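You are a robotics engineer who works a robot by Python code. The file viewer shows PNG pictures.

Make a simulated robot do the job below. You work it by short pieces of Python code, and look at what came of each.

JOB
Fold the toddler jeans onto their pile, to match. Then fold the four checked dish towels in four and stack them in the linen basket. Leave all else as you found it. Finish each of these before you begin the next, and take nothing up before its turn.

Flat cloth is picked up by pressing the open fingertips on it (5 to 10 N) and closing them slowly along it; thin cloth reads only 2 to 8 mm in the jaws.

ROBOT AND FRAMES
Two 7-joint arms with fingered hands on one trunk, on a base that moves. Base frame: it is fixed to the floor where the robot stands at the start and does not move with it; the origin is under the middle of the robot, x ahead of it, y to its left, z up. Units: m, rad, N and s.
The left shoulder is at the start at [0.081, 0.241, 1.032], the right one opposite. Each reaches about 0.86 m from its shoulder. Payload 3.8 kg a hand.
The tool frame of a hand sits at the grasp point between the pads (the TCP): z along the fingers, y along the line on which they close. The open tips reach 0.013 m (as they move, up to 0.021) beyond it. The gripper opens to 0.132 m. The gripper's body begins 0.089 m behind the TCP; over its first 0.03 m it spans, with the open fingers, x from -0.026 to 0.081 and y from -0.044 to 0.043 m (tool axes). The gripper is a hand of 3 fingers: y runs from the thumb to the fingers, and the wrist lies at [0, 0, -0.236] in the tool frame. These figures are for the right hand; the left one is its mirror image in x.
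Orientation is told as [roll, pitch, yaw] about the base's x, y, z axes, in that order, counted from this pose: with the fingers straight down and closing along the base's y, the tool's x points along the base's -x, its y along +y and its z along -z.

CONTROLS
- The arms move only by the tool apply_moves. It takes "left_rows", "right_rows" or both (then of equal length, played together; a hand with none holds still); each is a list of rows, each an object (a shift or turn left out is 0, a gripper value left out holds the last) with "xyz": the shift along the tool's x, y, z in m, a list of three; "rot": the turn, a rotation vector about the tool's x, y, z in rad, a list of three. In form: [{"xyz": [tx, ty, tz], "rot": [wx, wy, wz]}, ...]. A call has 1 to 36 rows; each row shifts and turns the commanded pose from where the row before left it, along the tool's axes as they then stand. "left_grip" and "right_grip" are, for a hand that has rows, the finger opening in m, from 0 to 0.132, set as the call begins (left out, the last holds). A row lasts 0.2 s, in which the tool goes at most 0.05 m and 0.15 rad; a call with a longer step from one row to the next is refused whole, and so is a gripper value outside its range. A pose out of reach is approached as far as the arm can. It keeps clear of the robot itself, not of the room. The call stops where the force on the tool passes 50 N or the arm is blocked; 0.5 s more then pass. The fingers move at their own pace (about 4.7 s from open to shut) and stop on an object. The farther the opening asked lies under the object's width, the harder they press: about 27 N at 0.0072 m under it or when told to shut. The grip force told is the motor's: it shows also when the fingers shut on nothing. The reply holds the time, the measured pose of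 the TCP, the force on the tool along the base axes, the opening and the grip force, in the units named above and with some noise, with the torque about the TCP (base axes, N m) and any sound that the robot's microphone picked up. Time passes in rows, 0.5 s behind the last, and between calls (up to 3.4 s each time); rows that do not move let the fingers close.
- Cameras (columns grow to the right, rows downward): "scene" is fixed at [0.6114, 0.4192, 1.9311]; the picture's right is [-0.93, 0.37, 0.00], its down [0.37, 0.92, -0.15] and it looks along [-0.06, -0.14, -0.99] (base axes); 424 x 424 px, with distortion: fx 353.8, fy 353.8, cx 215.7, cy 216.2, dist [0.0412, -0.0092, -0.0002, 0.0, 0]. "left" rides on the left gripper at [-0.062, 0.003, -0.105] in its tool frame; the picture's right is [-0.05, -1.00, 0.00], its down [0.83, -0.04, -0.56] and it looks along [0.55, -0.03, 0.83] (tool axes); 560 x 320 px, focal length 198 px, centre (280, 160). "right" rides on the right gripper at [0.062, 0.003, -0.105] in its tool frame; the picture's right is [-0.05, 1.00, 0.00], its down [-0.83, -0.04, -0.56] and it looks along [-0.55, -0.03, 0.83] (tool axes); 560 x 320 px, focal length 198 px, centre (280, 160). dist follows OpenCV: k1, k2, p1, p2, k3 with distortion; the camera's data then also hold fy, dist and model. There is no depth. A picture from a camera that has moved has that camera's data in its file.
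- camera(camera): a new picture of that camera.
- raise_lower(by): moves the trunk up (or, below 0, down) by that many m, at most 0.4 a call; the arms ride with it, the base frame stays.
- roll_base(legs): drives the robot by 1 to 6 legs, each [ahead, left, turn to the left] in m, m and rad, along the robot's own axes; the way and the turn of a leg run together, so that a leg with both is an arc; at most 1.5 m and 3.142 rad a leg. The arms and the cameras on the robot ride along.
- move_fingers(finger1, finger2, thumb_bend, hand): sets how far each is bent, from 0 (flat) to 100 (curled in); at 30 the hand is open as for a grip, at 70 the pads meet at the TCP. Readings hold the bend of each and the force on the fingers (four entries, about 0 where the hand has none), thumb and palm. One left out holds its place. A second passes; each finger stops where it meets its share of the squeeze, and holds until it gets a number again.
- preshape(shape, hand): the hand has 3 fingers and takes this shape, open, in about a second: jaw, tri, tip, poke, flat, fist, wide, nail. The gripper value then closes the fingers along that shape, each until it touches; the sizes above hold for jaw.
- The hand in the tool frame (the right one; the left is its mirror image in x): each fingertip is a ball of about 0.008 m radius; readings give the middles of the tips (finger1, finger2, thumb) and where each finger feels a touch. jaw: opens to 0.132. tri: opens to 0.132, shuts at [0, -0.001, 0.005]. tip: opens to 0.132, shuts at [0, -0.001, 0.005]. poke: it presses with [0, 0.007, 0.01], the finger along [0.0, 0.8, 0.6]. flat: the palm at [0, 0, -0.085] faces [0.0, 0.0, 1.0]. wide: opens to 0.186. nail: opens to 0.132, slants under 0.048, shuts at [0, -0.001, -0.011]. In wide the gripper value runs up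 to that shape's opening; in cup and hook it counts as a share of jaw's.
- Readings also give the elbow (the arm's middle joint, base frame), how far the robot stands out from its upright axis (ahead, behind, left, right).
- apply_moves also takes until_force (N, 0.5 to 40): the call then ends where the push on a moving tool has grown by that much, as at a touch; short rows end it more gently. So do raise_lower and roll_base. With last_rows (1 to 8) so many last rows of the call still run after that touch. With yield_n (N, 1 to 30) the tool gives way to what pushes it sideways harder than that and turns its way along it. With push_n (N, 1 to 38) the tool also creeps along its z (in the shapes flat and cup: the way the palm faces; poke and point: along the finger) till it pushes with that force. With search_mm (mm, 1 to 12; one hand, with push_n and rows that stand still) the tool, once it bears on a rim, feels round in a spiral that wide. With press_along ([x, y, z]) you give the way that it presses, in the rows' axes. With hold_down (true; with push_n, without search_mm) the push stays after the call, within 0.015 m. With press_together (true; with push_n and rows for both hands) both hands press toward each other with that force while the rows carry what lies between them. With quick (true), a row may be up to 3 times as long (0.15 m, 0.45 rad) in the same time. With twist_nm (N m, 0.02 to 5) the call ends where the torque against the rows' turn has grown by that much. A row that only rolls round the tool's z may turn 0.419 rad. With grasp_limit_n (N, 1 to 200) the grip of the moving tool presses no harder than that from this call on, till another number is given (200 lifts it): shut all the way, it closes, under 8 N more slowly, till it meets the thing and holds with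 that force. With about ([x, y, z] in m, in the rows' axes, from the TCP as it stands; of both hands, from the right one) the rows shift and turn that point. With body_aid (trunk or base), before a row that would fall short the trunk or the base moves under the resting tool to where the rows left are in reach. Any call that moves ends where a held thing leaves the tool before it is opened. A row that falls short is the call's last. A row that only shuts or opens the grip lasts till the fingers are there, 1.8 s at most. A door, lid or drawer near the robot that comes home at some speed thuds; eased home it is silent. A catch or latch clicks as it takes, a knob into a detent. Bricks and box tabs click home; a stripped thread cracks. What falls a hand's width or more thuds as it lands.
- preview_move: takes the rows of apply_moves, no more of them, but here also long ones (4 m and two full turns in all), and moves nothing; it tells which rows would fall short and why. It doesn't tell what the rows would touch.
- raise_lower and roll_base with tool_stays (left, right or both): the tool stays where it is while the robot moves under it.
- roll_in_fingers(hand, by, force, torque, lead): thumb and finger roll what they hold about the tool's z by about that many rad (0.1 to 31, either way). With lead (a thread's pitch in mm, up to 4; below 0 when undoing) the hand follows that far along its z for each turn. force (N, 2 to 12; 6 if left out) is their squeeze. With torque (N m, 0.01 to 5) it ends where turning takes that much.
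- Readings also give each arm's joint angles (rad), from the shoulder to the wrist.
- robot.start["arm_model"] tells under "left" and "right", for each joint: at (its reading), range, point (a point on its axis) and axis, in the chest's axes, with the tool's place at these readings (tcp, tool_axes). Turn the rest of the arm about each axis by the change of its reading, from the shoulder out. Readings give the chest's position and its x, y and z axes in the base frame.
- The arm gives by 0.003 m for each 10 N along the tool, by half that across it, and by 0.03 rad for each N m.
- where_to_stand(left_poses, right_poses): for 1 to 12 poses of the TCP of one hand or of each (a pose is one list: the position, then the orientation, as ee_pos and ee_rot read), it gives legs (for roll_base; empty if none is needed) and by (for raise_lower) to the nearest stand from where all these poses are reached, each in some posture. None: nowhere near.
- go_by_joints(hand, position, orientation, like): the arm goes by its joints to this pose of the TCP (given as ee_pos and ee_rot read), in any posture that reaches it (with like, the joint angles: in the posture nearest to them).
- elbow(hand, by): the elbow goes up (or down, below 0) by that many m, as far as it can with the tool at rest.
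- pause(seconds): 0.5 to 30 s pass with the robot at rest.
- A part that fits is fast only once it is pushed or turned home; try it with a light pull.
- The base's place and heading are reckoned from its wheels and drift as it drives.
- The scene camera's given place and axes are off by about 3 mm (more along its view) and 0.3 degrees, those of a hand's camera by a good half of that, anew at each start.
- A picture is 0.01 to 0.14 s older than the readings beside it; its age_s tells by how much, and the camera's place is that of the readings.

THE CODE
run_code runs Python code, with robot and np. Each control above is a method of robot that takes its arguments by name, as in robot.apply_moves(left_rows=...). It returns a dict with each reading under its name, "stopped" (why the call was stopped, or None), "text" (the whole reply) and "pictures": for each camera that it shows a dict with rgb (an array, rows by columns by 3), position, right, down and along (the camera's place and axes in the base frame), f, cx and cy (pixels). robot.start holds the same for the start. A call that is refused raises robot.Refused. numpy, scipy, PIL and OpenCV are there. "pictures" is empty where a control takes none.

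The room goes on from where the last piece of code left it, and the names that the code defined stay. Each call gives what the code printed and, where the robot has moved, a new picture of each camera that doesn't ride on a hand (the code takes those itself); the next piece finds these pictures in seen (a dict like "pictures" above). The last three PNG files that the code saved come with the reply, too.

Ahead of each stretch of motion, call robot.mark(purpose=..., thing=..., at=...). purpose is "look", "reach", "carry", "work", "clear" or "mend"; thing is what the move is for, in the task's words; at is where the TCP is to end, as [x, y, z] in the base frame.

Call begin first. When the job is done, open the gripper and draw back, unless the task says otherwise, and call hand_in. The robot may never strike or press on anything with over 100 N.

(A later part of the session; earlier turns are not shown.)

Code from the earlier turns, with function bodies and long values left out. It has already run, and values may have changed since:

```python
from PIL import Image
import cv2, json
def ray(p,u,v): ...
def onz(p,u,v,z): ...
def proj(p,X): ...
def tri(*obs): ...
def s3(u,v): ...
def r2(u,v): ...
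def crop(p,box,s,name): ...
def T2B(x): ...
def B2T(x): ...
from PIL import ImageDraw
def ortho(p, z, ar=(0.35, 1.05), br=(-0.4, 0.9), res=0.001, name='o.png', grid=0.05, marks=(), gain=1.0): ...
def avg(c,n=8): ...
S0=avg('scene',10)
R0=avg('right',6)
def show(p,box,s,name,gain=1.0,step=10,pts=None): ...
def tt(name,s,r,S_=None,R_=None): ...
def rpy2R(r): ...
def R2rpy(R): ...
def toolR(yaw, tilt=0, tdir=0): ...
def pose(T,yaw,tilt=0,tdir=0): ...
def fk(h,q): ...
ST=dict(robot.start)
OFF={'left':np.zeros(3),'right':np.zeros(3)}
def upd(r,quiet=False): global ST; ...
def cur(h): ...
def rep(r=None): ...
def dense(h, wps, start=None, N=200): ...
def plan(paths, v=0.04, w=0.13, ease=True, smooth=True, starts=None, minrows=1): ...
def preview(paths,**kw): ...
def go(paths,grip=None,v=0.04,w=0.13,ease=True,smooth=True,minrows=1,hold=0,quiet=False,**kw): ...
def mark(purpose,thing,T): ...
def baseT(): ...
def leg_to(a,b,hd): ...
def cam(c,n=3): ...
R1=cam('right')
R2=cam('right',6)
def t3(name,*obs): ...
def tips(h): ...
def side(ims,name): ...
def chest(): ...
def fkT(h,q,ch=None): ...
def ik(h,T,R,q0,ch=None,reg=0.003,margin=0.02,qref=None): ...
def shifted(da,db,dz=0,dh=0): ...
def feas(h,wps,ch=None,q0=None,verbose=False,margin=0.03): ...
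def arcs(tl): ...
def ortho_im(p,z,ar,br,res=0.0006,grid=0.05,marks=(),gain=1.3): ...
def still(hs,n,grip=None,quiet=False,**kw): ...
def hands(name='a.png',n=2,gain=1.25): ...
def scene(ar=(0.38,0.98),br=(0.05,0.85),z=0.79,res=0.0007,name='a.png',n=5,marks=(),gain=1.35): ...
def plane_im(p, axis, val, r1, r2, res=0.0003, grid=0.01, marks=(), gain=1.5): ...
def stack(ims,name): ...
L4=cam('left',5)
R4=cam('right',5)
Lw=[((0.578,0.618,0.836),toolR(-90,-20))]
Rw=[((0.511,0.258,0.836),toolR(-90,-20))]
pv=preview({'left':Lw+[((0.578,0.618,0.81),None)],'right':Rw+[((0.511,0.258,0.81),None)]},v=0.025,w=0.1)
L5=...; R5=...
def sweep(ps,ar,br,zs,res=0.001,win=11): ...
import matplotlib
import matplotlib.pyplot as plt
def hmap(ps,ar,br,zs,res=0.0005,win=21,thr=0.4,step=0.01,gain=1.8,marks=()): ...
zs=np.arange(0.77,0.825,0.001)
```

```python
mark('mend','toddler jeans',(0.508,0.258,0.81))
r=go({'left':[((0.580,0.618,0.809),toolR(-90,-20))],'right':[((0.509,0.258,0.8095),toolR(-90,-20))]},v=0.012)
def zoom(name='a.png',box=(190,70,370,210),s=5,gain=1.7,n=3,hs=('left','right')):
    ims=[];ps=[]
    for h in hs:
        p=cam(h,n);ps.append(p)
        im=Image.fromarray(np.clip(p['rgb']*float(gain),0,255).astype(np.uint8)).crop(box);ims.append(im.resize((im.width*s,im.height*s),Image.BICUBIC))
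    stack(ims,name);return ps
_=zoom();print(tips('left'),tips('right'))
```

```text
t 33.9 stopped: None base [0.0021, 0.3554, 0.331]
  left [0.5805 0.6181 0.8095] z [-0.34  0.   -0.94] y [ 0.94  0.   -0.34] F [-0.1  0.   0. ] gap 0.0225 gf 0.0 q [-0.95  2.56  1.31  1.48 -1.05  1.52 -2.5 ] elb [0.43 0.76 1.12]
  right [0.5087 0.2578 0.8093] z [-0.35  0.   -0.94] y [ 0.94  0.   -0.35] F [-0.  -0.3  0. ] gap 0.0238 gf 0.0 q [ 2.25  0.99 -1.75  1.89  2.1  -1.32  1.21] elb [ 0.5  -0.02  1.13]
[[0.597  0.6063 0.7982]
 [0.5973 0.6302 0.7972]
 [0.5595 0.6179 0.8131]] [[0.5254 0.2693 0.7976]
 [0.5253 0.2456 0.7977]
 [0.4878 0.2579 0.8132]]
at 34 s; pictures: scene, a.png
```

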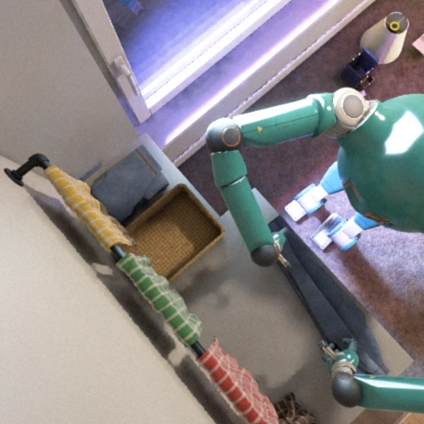

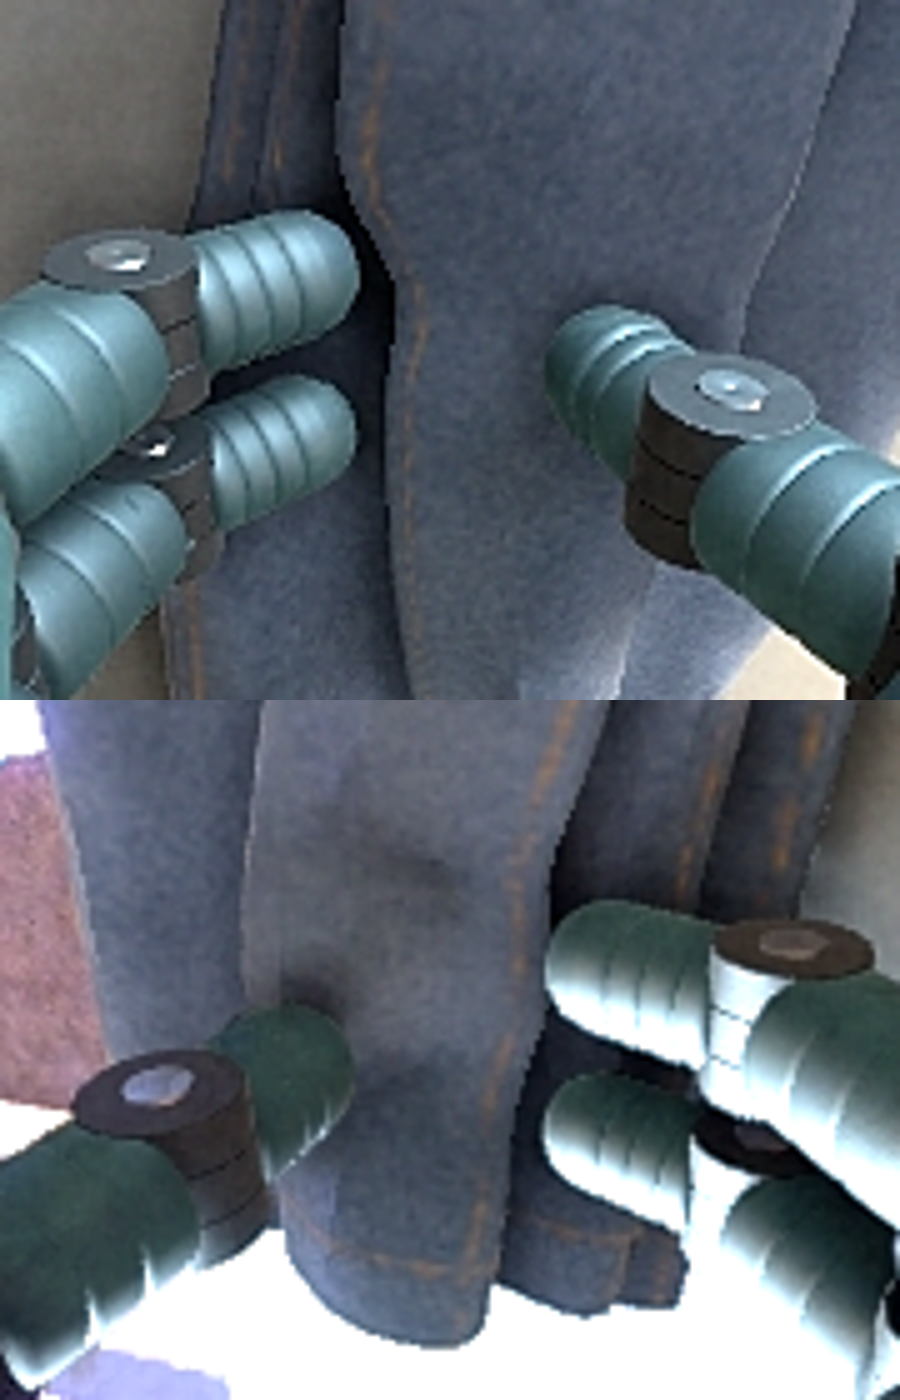

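```python
r=go({'left':[((0.575,0.618,0.8065),toolR(-90,-20)),((0.567,0.618,0.8065),None)],'right':[((0.505,0.258,0.807),toolR(-90,-20)),((0.499,0.258,0.807),None)]},v=0.005,grip={'left':0.0,'right':0.0},hold=3,ease=False)
_=zoom();print(tips('left'),tips('right'))
```

```text
t 35.6 stopped: None base [0.0021, 0.3554, 0.331]
  left [0.5674 0.6179 0.806 ] z [-0.34  0.   -0.94] y [ 0.94 -0.   -0.34] F [ 0.1 -0.6  0.9] gap 0.0 gf 27.0 q [-0.94  2.53  1.3   1.55 -1.06  1.5  -2.47] elb [0.42 0.77 1.12]
  right [0.4989 0.258  0.8073] z [-0.34 -0.   -0.94] y [ 0.94 -0.   -0.34] F [ 0.5 -0.2  0.3] gap 0.0 gf 26.3 q [ 2.25  1.   -1.75  1.94  2.08 -1.3   1.25] elb [ 0.5  -0.02  1.13]
[[0.5654 0.6061 0.8018]
 [0.57   0.6298 0.799 ]
 [0.5621 0.6181 0.8023]] [[0.4973 0.2705 0.8014]
 [0.499  0.2463 0.8027]
 [0.4967 0.2576 0.8055]]
at 36 s; pictures: scene, a.png
```

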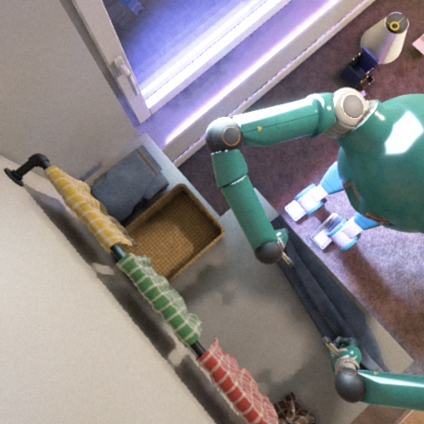

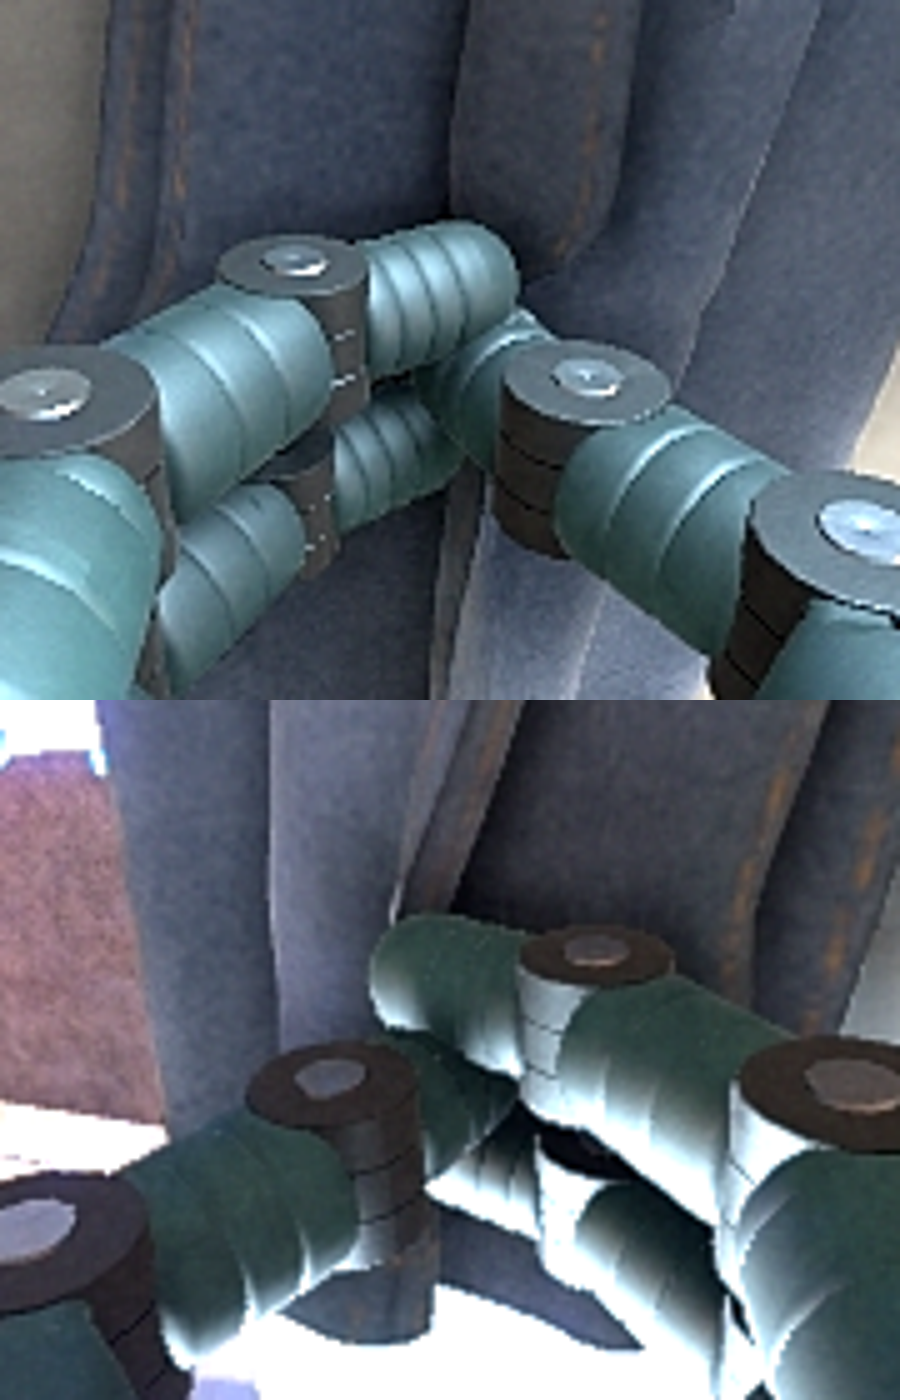

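```python
La,Ra=hands('b.png',n=4,gain=1.6);S1=scene(ar=(0.38,0.72),res=0.0006,gain=1.8,marks=list(tips('left'))+list(tips('right')))
```

```text
at 36 s; pictures: b.png, a.png
```

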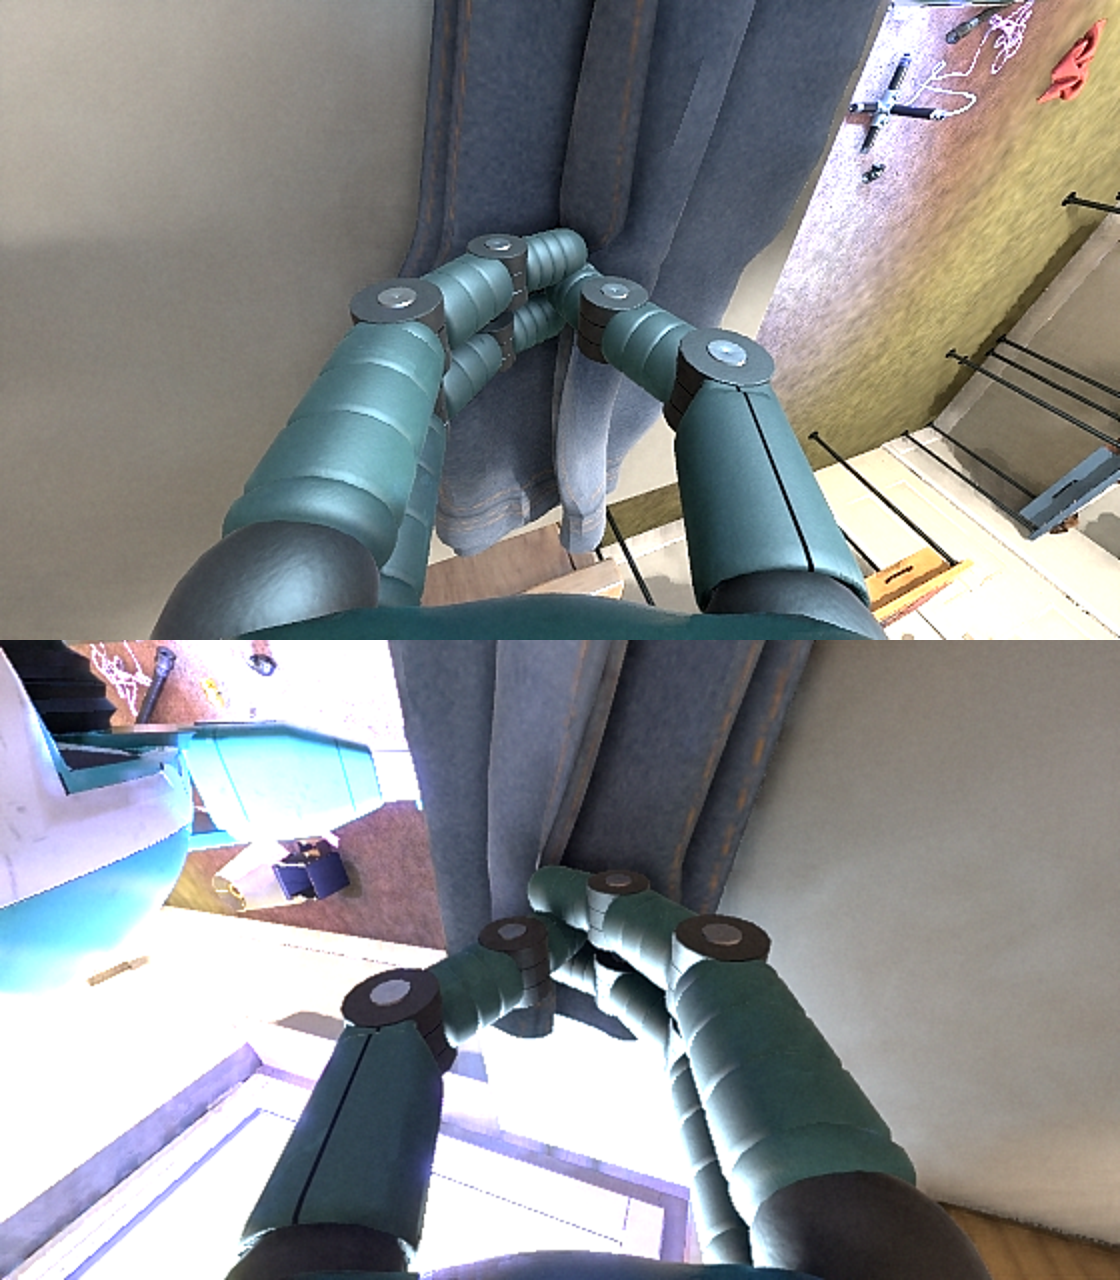

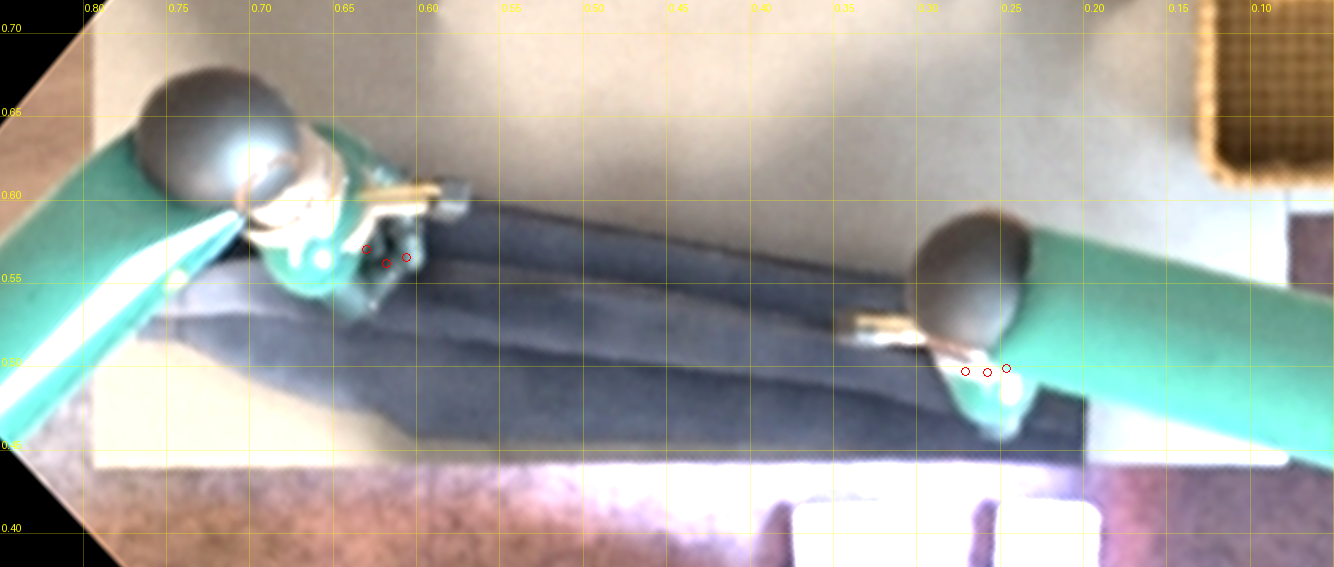

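```python
mark('mend','toddler jeans',(0.465,0.258,0.807))
r=go({'left':[((0.505,0.618,0.807),toolR(-90,-15))],'right':[((0.465,0.258,0.807),toolR(-90,-15))]},v=0.012)
La,Ra=hands('b.png',n=3,gain=1.6);S1=scene(ar=(0.38,0.72),res=0.0006,gain=1.8,marks=list(tips('left'))+list(tips('right')))
```

```text
t 37.5 stopped: None base [0.0021, 0.3554, 0.331]
  left [0.5042 0.6183 0.8067] z [-0.26 -0.   -0.97] y [ 0.97 -0.01 -0.26] F [ 0.2 -0.3  0. ] gap 0.0 gf 27.1 q [-0.83  2.35  1.22  1.93 -1.14  1.36 -2.29] elb [0.38 0.81 1.14]
  right [0.4649 0.2579 0.807 ] z [-0.26  0.   -0.97] y [ 0.97 -0.   -0.26] F [0.1 0.1 0.3] gap 0.0 gf 26.9 q [ 2.31  1.03 -1.78  2.14  1.99 -1.2   1.41] elb [ 0.49 -0.03  1.15]
at 38 s; pictures: scene, b.png, a.png
```

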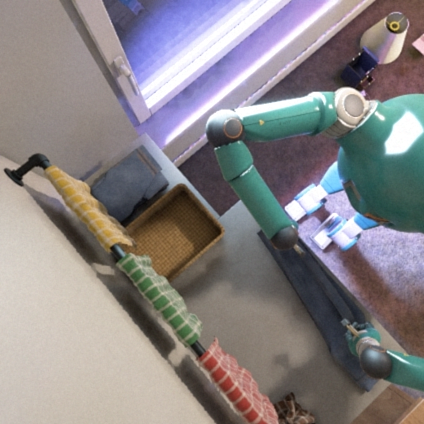

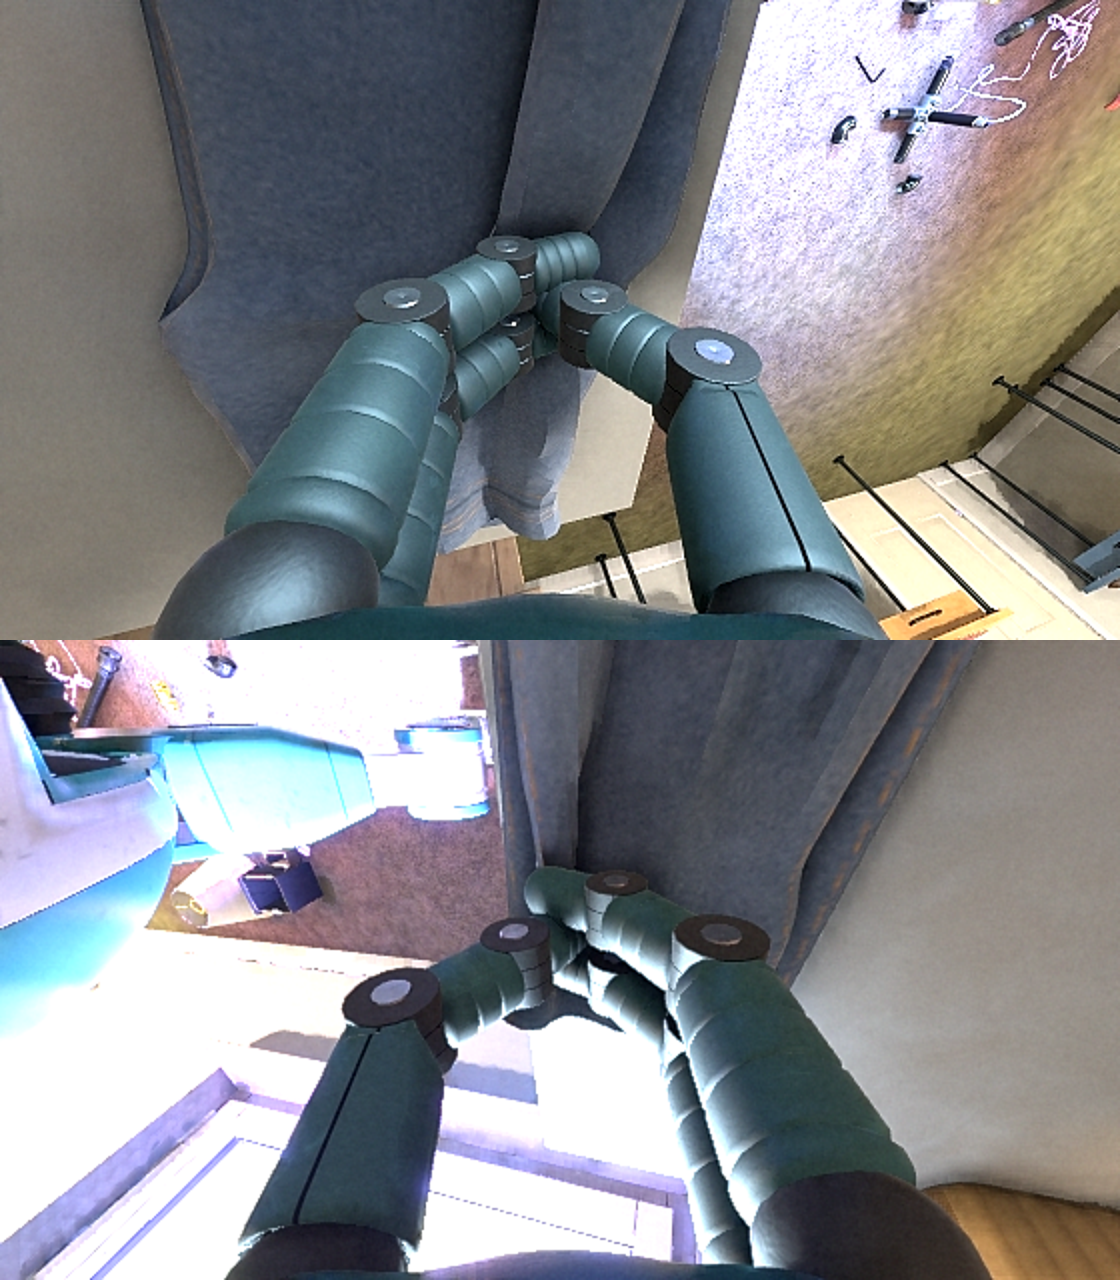

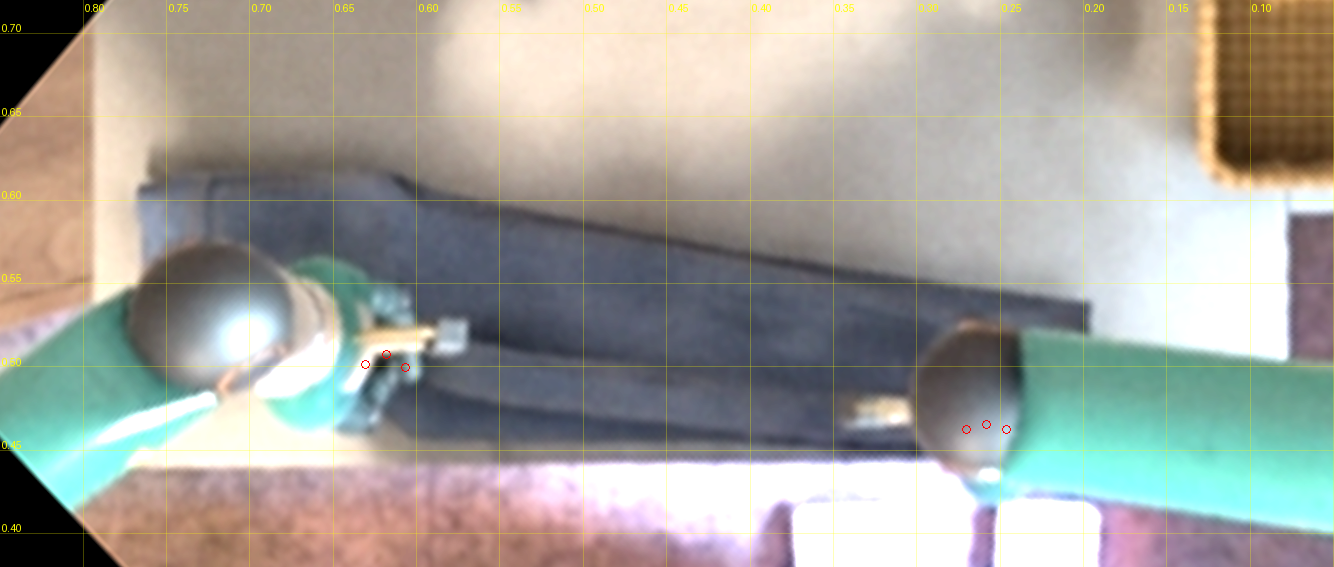

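```python
mark('mend','toddler jeans',(0.44,0.258,0.805))
r=go({'left':[((0.462,0.618,0.804),toolR(-90,-15))],'right':[((0.443,0.258,0.804),toolR(-90,-15))]},v=0.012)
La,Ra=hands('b.png',n=3,gain=1.6);S1=scene(ar=(0.38,0.72),res=0.0006,gain=1.8,marks=list(tips('left'))+list(tips('right')))
```

```text
t 39.1 stopped: None base [0.0021, 0.3554, 0.331]
  left [0.4629 0.6183 0.804 ] z [-0.25 -0.   -0.97] y [ 0.97  0.   -0.25] F [-0.1  0.   0. ] gap 0.0 gf 27.0 q [-0.8   2.26  1.19  2.11 -1.18  1.32 -2.19] elb [0.36 0.83 1.14]
  right [0.4432 0.258  0.8039] z [-0.26  0.   -0.97] y [ 0.97 -0.   -0.26] F [ 0.2 -0.4  0.2] gap 0.0 gf 27.2 q [ 2.31  1.04 -1.78  2.21  1.97 -1.17  1.48] elb [ 0.49 -0.03  1.15]
at 41 s; pictures: scene, b.png, a.png
```

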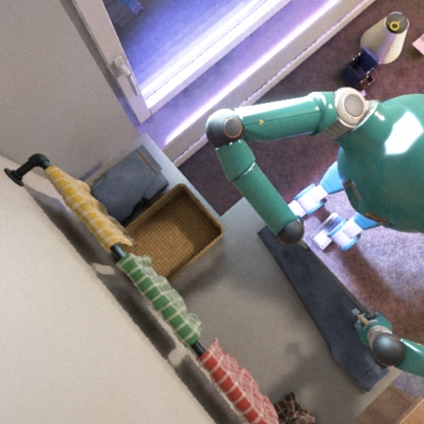

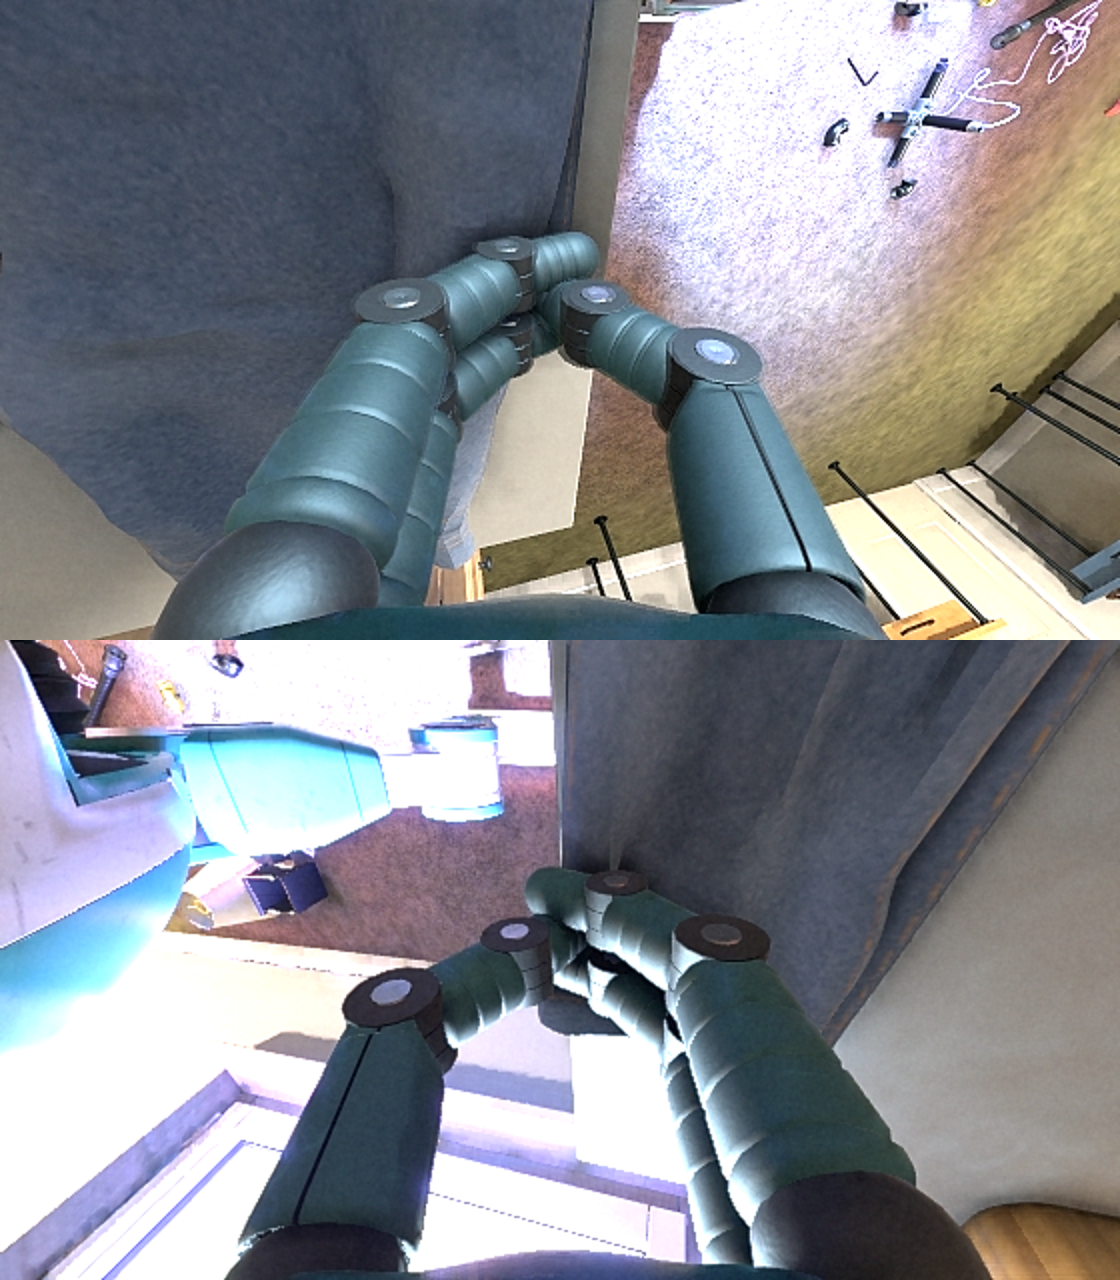

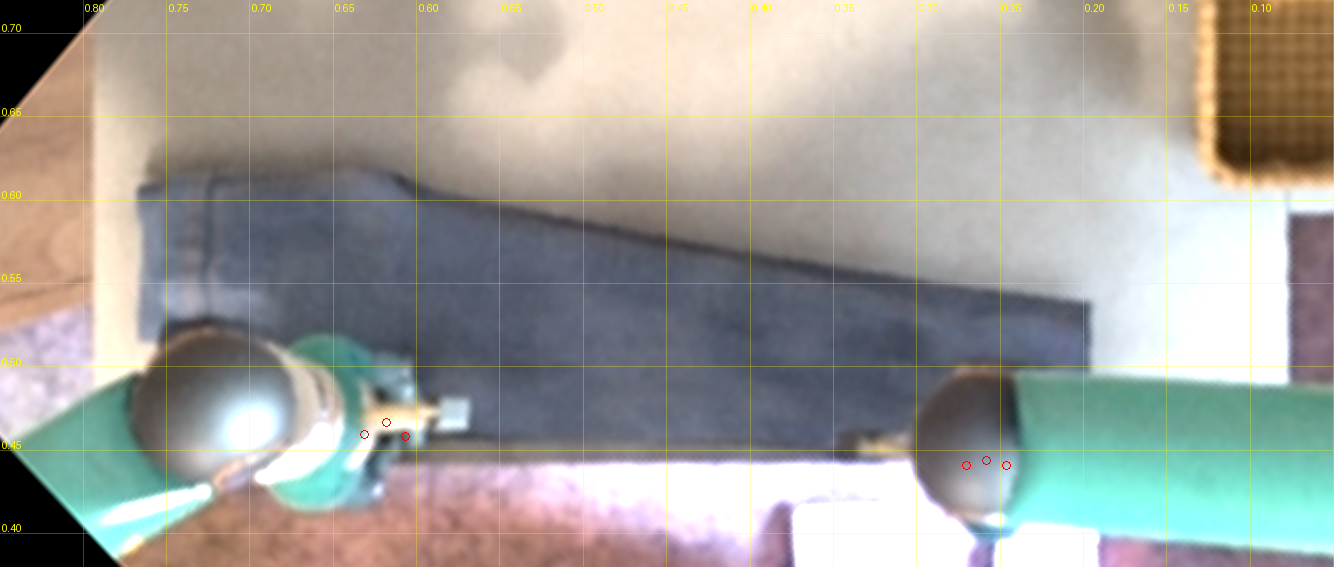

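```python
def ona(p,u,v,a):
    o,d=ray(p,u,v);o=B2T(o);d=B2T(d);return o+d*(a-o[0])/d[0]
def onb(p,u,v,b):
    o,d=ray(p,u,v);o=B2T(o);d=B2T(d);return o+d*(b-o[1])/d[1]
print('wall corner',ona(R0,278,300,0.945),ona(R0,278,215,0.945),ona(R2,316,258,0.945))
t3('flange',(S0,13,177),(R1,0,310))
t3('red front R',(R0,535,195),(R1,329,209));t3('red back R',(R0,545,218),(R1,328,232))
t3('red A',(R0,545,218),(R1,329,209));t3('red B',(R0,535,195),(R1,328,232))
t3('green L',(R0,520,209),(R1,311,220))
t3('win handle',(S0,120,64),(R0,190,212));t3('win frame corner',(S0,148,107),(R0,214,136))
ql=np.array(ST['left_joint angles'])
for P1,R1_ in [((0.46,0.70,0.90),toolR(-90,0)),((0.47,0.74,0.90),toolR(-90,15)),((0.48,0.76,0.90),toolR(-90,25))]:
    q1,e=ik('left',np.array(P1)-OFF['left'],R1_,ql,reg=0.002)
    for P2,R2_ in [((0.48,0.76,0.98),toolR(-60,20)),((0.50,0.80,0.98),toolR(-90,30)),((0.48,0.80,1.0),toolR(0,25)),((0.5,0.8,1.0),toolR(90,30))]:
        q2,e2=ik('left',np.array(P2)-OFF['left'],R2_,np.array([2.3,1.5,-1.8,2.1,-1.5,1.2,-1.5]),reg=0.002)
        X=np.array([fkT('left',q1+(q2-q1)*t)[0] for t in np.linspace(0,1,21)])
        print(P1,P2,q1.round(2),q2.round(2),round(e,3),round(e2,3),X.min(0).round(2),X.max(0).round(2))
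```

```text
wall corner [ 0.945  -0.392   0.9671] [ 0.945  -0.3963  0.6266] [ 0.945  -0.3954  0.7296]
flange [ 0.9109 -0.3313  1.0729] [0.0433 0.0433]
red front R [0.8405 0.3317 0.8822] [0.0009 0.0009]
red back R [0.8767 0.3237 0.9236] [0.002 0.002]
red A [0.8305 0.3136 0.9223] [0.0249 0.0249]
red B [0.8509 0.3239 0.9089] [0.0291 0.0291]
green L [0.849  0.2826 0.906 ] [0.0028 0.0028]
win handle [ 0.5329 -0.4455  0.9354] [0.0071 0.0071]
win frame corner [ 0.4989 -0.46    0.6018] [0.001 0.001]
(0.46, 0.7, 0.9) (0.48, 0.76, 0.98) [-0.65  1.85  1.38  2.23 -1.25  1.57 -2.32] [ 2.49  2.28 -1.5   2.33 -1.33  1.59 -2.02] 0.0 0.0 [0.47 0.67 0.9 ] [0.5  0.75 0.99]
(0.46, 0.7, 0.9) (0.5, 0.8, 0.98) [-0.65  1.85  1.38  2.23 -1.25  1.57 -2.32] [ 2.47  2.41 -1.54  2.3  -1.43  1.41 -2.71] 0.0 0.0 [0.47 0.67 0.9 ] [0.52 0.79 1.  ]
(0.46, 0.7, 0.9) (0.48, 0.8, 1.0) [-0.65  1.85  1.38  2.23 -1.25  1.57 -2.32] [ 2.44  2.38 -1.43  2.26 -1.33  1.55 -1.14] 0.0 0.0 [0.47 0.67 0.9 ] [0.51 0.79 1.02]
(0.46, 0.7, 0.9) (0.5, 0.8, 1.0) [-0.65  1.85  1.38  2.23 -1.25  1.57 -2.32] [ 2.36  2.39 -1.41  2.27 -1.36  1.41  0.42] 0.0 0.0 [0.47 0.67 0.9 ] [0.53 0.79 1.01]
(0.47, 0.74, 0.9) (0.48, 0.76, 0.98) [-0.69  1.61  1.42  2.35 -1.45  1.43 -2.42] [ 2.49  2.28 -1.5   2.33 -1.33  1.59 -2.02] 0.0 0.0 [0.48 0.66 0.89] [0.52 0.75 0.99]
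(0.47, 0.74, 0.9) (0.5, 0.8, 0.98) [-0.69  1.61  1.42  2.35 -1.45  1.43 -2.42] [ 2.47  2.41 -1.54  2.3  -1.43  1.41 -2.71] 0.0 0.0 [0.48 0.66 0.89] [0.54 0.79 1.  ]
(0.47, 0.74, 0.9) (0.48, 0.8, 1.0) [-0.69  1.61  1.42  2.35 -1.45  1.43 -2.42] [ 2.44  2.38 -1.43  2.26 -1.33  1.55 -1.14] 0.0 0.0 [0.48 0.66 0.89] [0.53 0.79 1.01]
(0.47, 0.74, 0.9) (0.5, 0.8, 1.0) [-0.69  1.61  1.42  2.35 -1.45  1.43 -2.42] [ 2.36  2.39 -1.41  2.27 -1.36  1.41  0.42] 0.0 0.0 [0.48 0.66 0.89] [0.54 0.79 1.01]
(0.48, 0.76, 0.9) (0.48, 0.76, 0.98) [-0.72  1.48  1.41  2.4  -1.58  1.28 -2.48] [ 2.49  2.28 -1.5   2.33 -1.33  1.59 -2.02] 0.0 0.0 [0.49 0.64 0.88] [0.53 0.75 0.99]
(0.48, 0.76, 0.9) (0.5, 0.8, 0.98) [-0.72  1.48  1.41  2.4  -1.58  1.28 -2.48] [ 2.47  2.41 -1.54  2.3  -1.43  1.41 -2.71] 0.0 0.0 [0.49 0.64 0.88] [0.56 0.79 1.  ]
(0.48, 0.76, 0.9) (0.48, 0.8, 1.0) [-0.72  1.48  1.41  2.4  -1.58  1.28 -2.48] [ 2.44  2.38 -1.43  2.26 -1.33  1.55 -1.14] 0.0 0.0 [0.49 0.65 0.89] [0.55 0.79 1.01]
(0.48, 0.76, 0.9) (0.5, 0.8, 1.0) [-0.72  1.48  1.41  2.4  -1.58  1.28 -2.48] [ 2.36  2.39 -1.41  2.27 -1.36  1.41  0.42] 0.0 0.0 [0.49 0.64 0.89] [0.56 0.79 1.01]
at 41 s; pictures: none, as the robot has not moved
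```

```python
Lw=[((0.46,0.625,0.84),toolR(-85,-8)),((0.47,0.72,0.92),toolR(-10,0))]
Rw=[((0.447,0.265,0.84),toolR(-85,-8)),((0.521,0.50,0.875),toolR(0,0))]
pv=preview({'left':Lw,'right':Rw})
print(feas('left',Lw,verbose=True))
print(feas('right',Rw+[((0.522,0.529,0.80),toolR(0)),((0.53,0.48,0.95),toolR(0,10)),((0.55,0.42,1.12),toolR(30,25))],verbose=True))
```

```text
15 rows: every row is in reach
left fingertips at the last pose, as now bent (base frame): [[0.233, 0.819, 0.918], [0.209, 0.816, 0.918], [0.22, 0.825, 0.919]]
right fingertips at the last pose, as now bent (base frame): [[0.328, 0.624, 0.872], [0.351, 0.632, 0.873], [0.338, 0.631, 0.874]]
    [0.46  0.625 0.84 ] [-0.71  2.15  1.24  2.22 -1.22  1.37 -2.05] 0.0 [0.33 0.84 1.15]
    [0.47 0.72 0.92] [-0.62  1.84  1.4   2.15 -1.23  1.64 -1.  ] 0.0 [0.24 0.88 1.13]
(np.float64(0.0), array([-0.6249,  1.8374,  1.4016,  2.1502, -1.2294,  1.6361, -1.0021]))
    [0.447 0.265 0.84 ] [ 2.41  1.06 -1.74  2.28  1.93 -1.2   1.5 ] 0.0 [ 0.48 -0.03  1.17]
    [0.521 0.5   0.875] [ 2.42  0.35 -1.52  1.48  1.91 -1.41  0.03] 0.0 [0.51 0.19 1.15]
    [0.522 0.529 0.8  ] [ 2.33  0.21 -1.6   1.37  1.82 -1.31  0.02] 0.0 [0.51 0.22 1.1 ]
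    [0.53 0.48 0.95] [ 2.57  0.45 -1.48  1.59  1.88 -1.46  0.09] 0.0 [0.49 0.17 1.21]
    [0.55 0.42 1.12] [ 2.79  0.66 -1.35  1.6   1.86 -1.7  -0.54] 0.0 [0.45 0.11 1.28]
(np.float64(0.0), array([ 2.7869,  0.6579, -1.3471,  1.5959,  1.8609, -1.6996, -0.5386]))
at 43 s; pictures: scene
```

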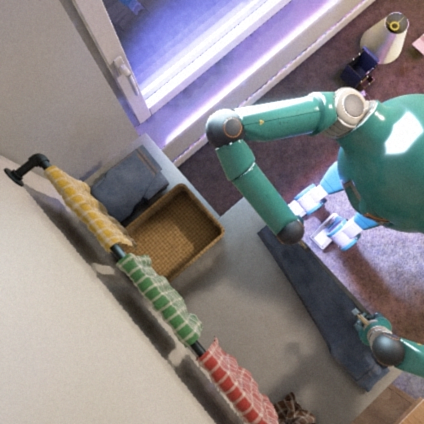

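```python
mark('reach','toddler jeans',(0.521,0.529,0.86))
Rw=[((0.447,0.265,0.84),toolR(-85,-8)),((0.521,0.525,0.865),toolR(0,0))]
Lw=[((0.46,0.625,0.84),toolR(-85,-8)),((0.47,0.745,0.92),toolR(-10,0))]
r=go({'left':Lw,'right':Rw},grip={'right':0.06,'left':0.045})
La,Ra=hands('b.png',n=3,gain=1.4);S2=scene(ar=(0.38,0.72),res=0.0006,gain=1.8,name=None)
stack([ortho_im(S2,0.79,(0.38,0.70),(0.1,0.85),0.0006,marks=tips('right'),gain=1.8),ortho_im(Ra,0.79,(0.38,0.70),(0.1,0.85),0.0006,marks=tips('right'),gain=1.5)],'a.png')
```

```text
t 47.0 stopped: None base [0.0021, 0.3554, 0.331]
  left [0.4698 0.7453 0.9198] z [-0.  0. -1.] y [0.17 0.99 0.  ] F [0. 0. 0.] gap 0.046 gf 0.1 q [-0.5   1.78  1.28  2.12 -1.25  1.68 -1.07] elb [0.23 0.89 1.12]
  right [0.5185 0.5259 0.8653] z [-0.  0. -1.] y [-0.  1.  0.] F [0.  0.  0.1] gap 0.0595 gf 0.1 q [ 2.4   0.27 -1.49  1.39  1.87 -1.43  0.02] elb [0.5  0.21 1.13]
at 47 s; pictures: scene, b.png, a.png
```

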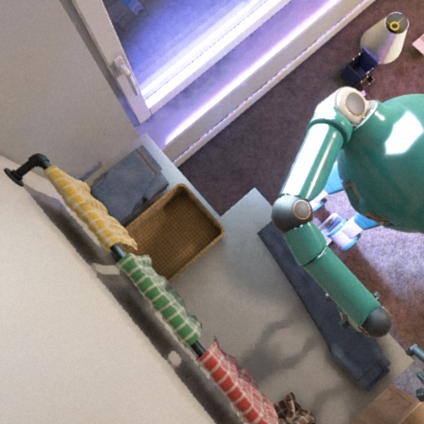

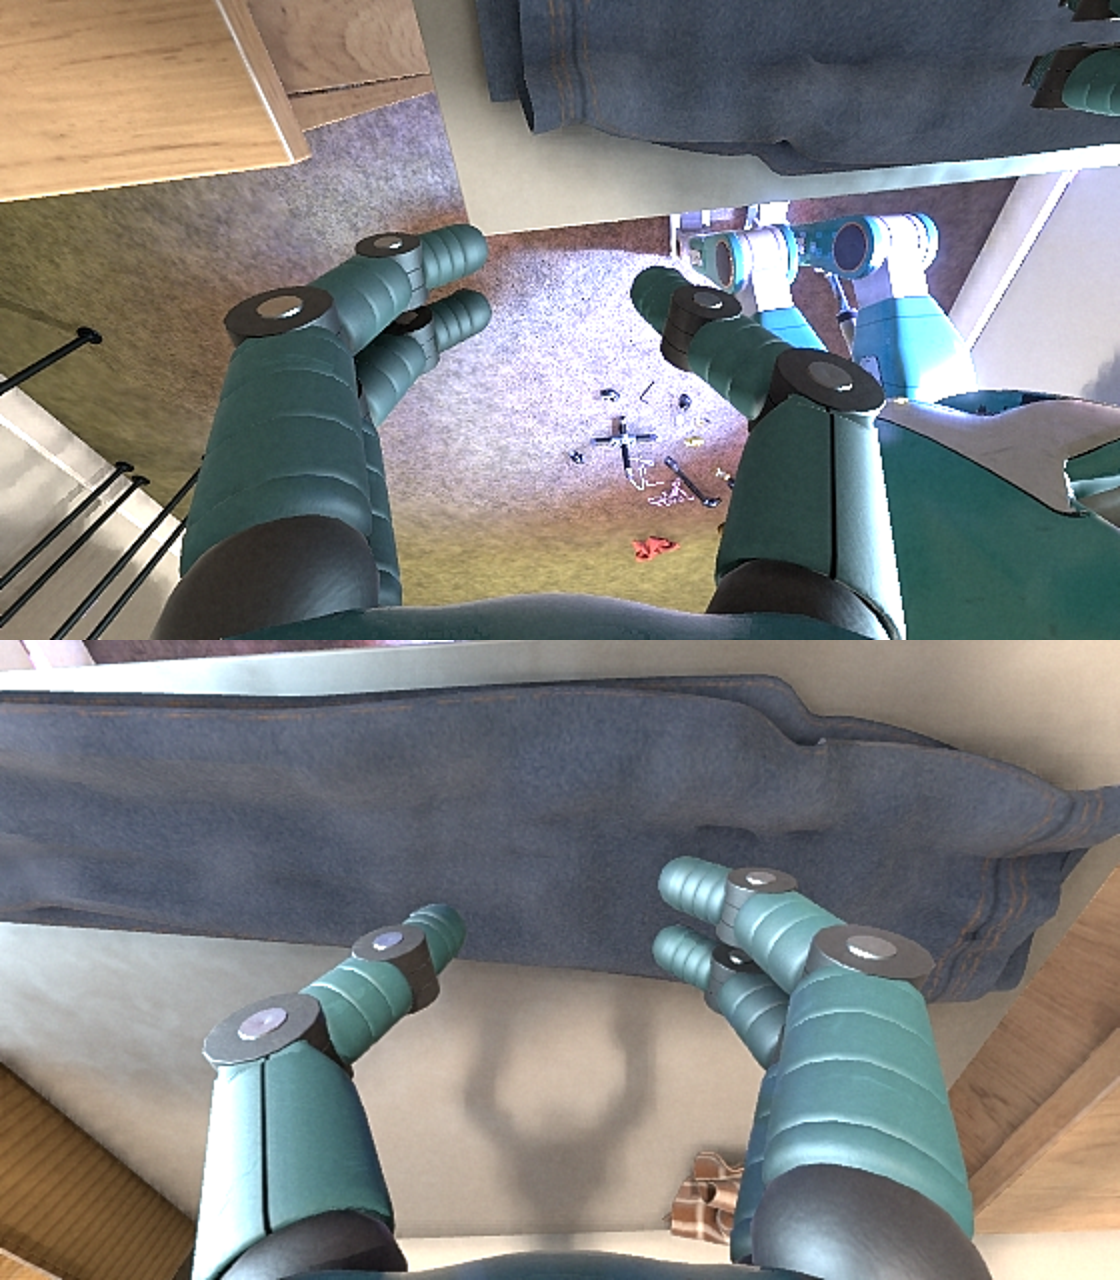

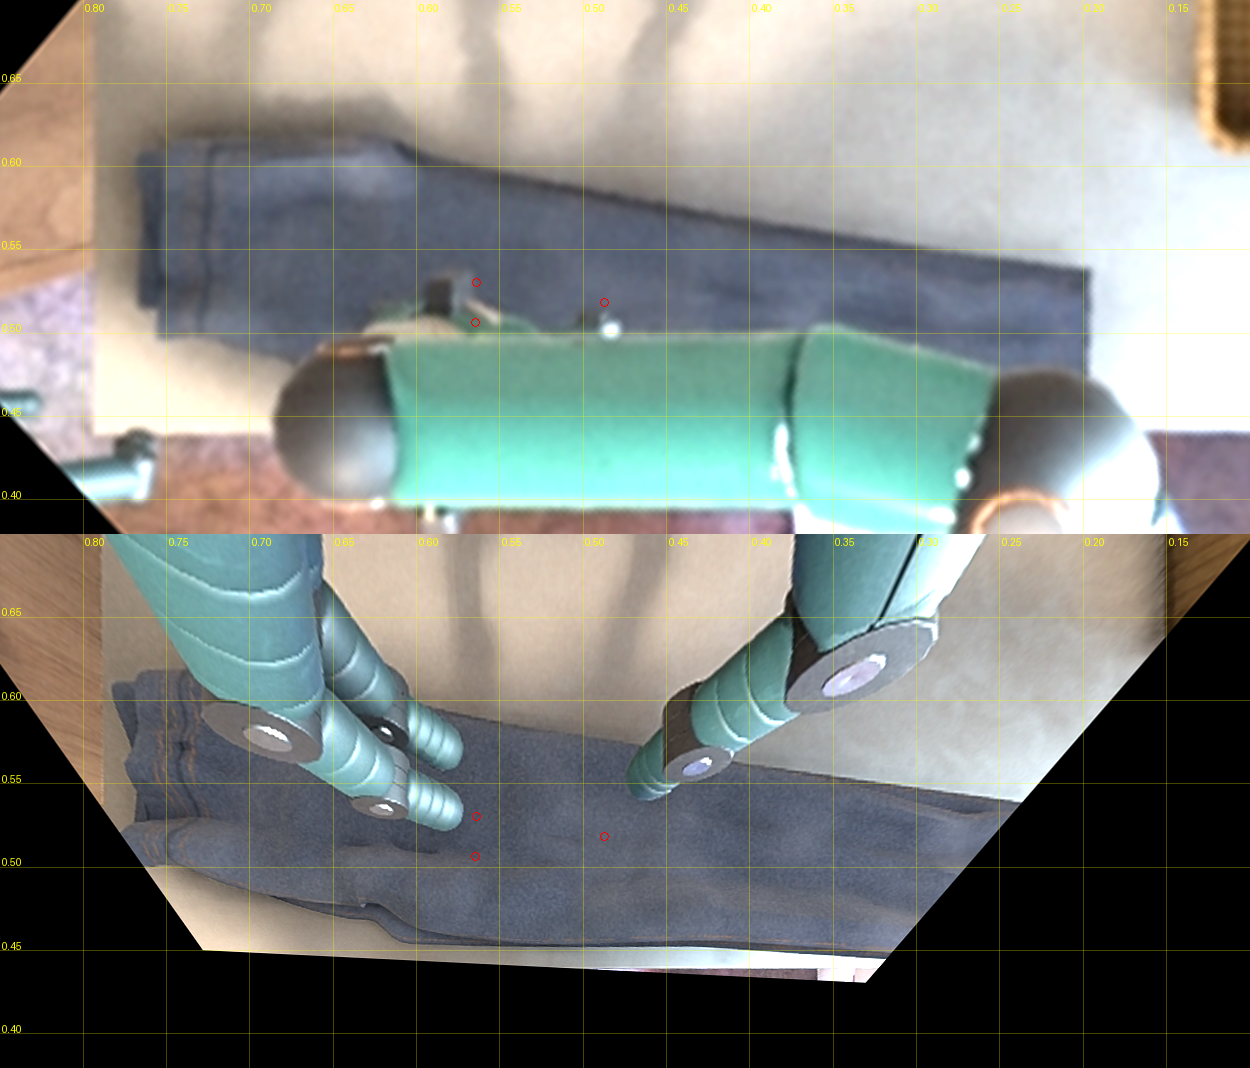

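```python
mark('reach','toddler jeans',(0.522,0.526,0.80))
r=go({'right':[((0.523,0.526,0.808),toolR(0))]},v=0.025,quiet=True)
r=still(['right'],5,push_n=8)
mark('work','toddler jeans',(0.522,0.526,0.80))
r=still(['right'],12,grip={'right':0.0},push_n=8,grasp_limit_n=20)
print(ST['right_fingertips'])
La,Ra=hands('b.png',n=3,gain=1.4);S2=scene(ar=(0.38,0.72),res=0.0006,gain=1.8)
```

```text
t 49.7 stopped: None base [0.0021, 0.3554, 0.331]
  left [0.4695 0.7444 0.9196] z [-0.  0. -1.] y [0.17 0.98 0.  ] F [ 0.2 -0.1  0. ] gap 0.046 gf 0.1 q [-0.5   1.79  1.28  2.12 -1.25  1.68 -1.07] elb [0.23 0.89 1.12]
  right [0.5237 0.5256 0.7981] z [ 0.    0.01 -1.  ] y [-0.    1.    0.01] F [-0.4 -0.8  7.1] gap 0.0598 gf 0.0 q [ 2.3   0.23 -1.57  1.38  1.79 -1.33  0.04] elb [0.51 0.22 1.1 ]
t 55.5 stopped: None base [0.0021, 0.3554, 0.331]
  left [0.4694 0.7444 0.9198] z [-0.  0. -1.] y [0.17 0.98 0.  ] F [ 0.2 -0.2  0. ] gap 0.046 gf 0.1 q [-0.5   1.79  1.28  2.12 -1.25  1.68 -1.07] elb [0.23 0.89 1.12]
  right [0.5243 0.5257 0.7981] z [ 0.  0. -1.] y [-0.  1.  0.] F [-0.3 -0.6  8.1] gap 0.0062 gf 20.1 q [ 2.3   0.22 -1.57  1.38  1.78 -1.33  0.03] elb [0.51 0.22 1.1 ]
[[0.0119, 0.0074, 0.0046], [-0.0115, 0.008, 0.0049], [-0.0001, -0.0149, 0.0037]]
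at 58 s; pictures: scene, b.png, a.png
```

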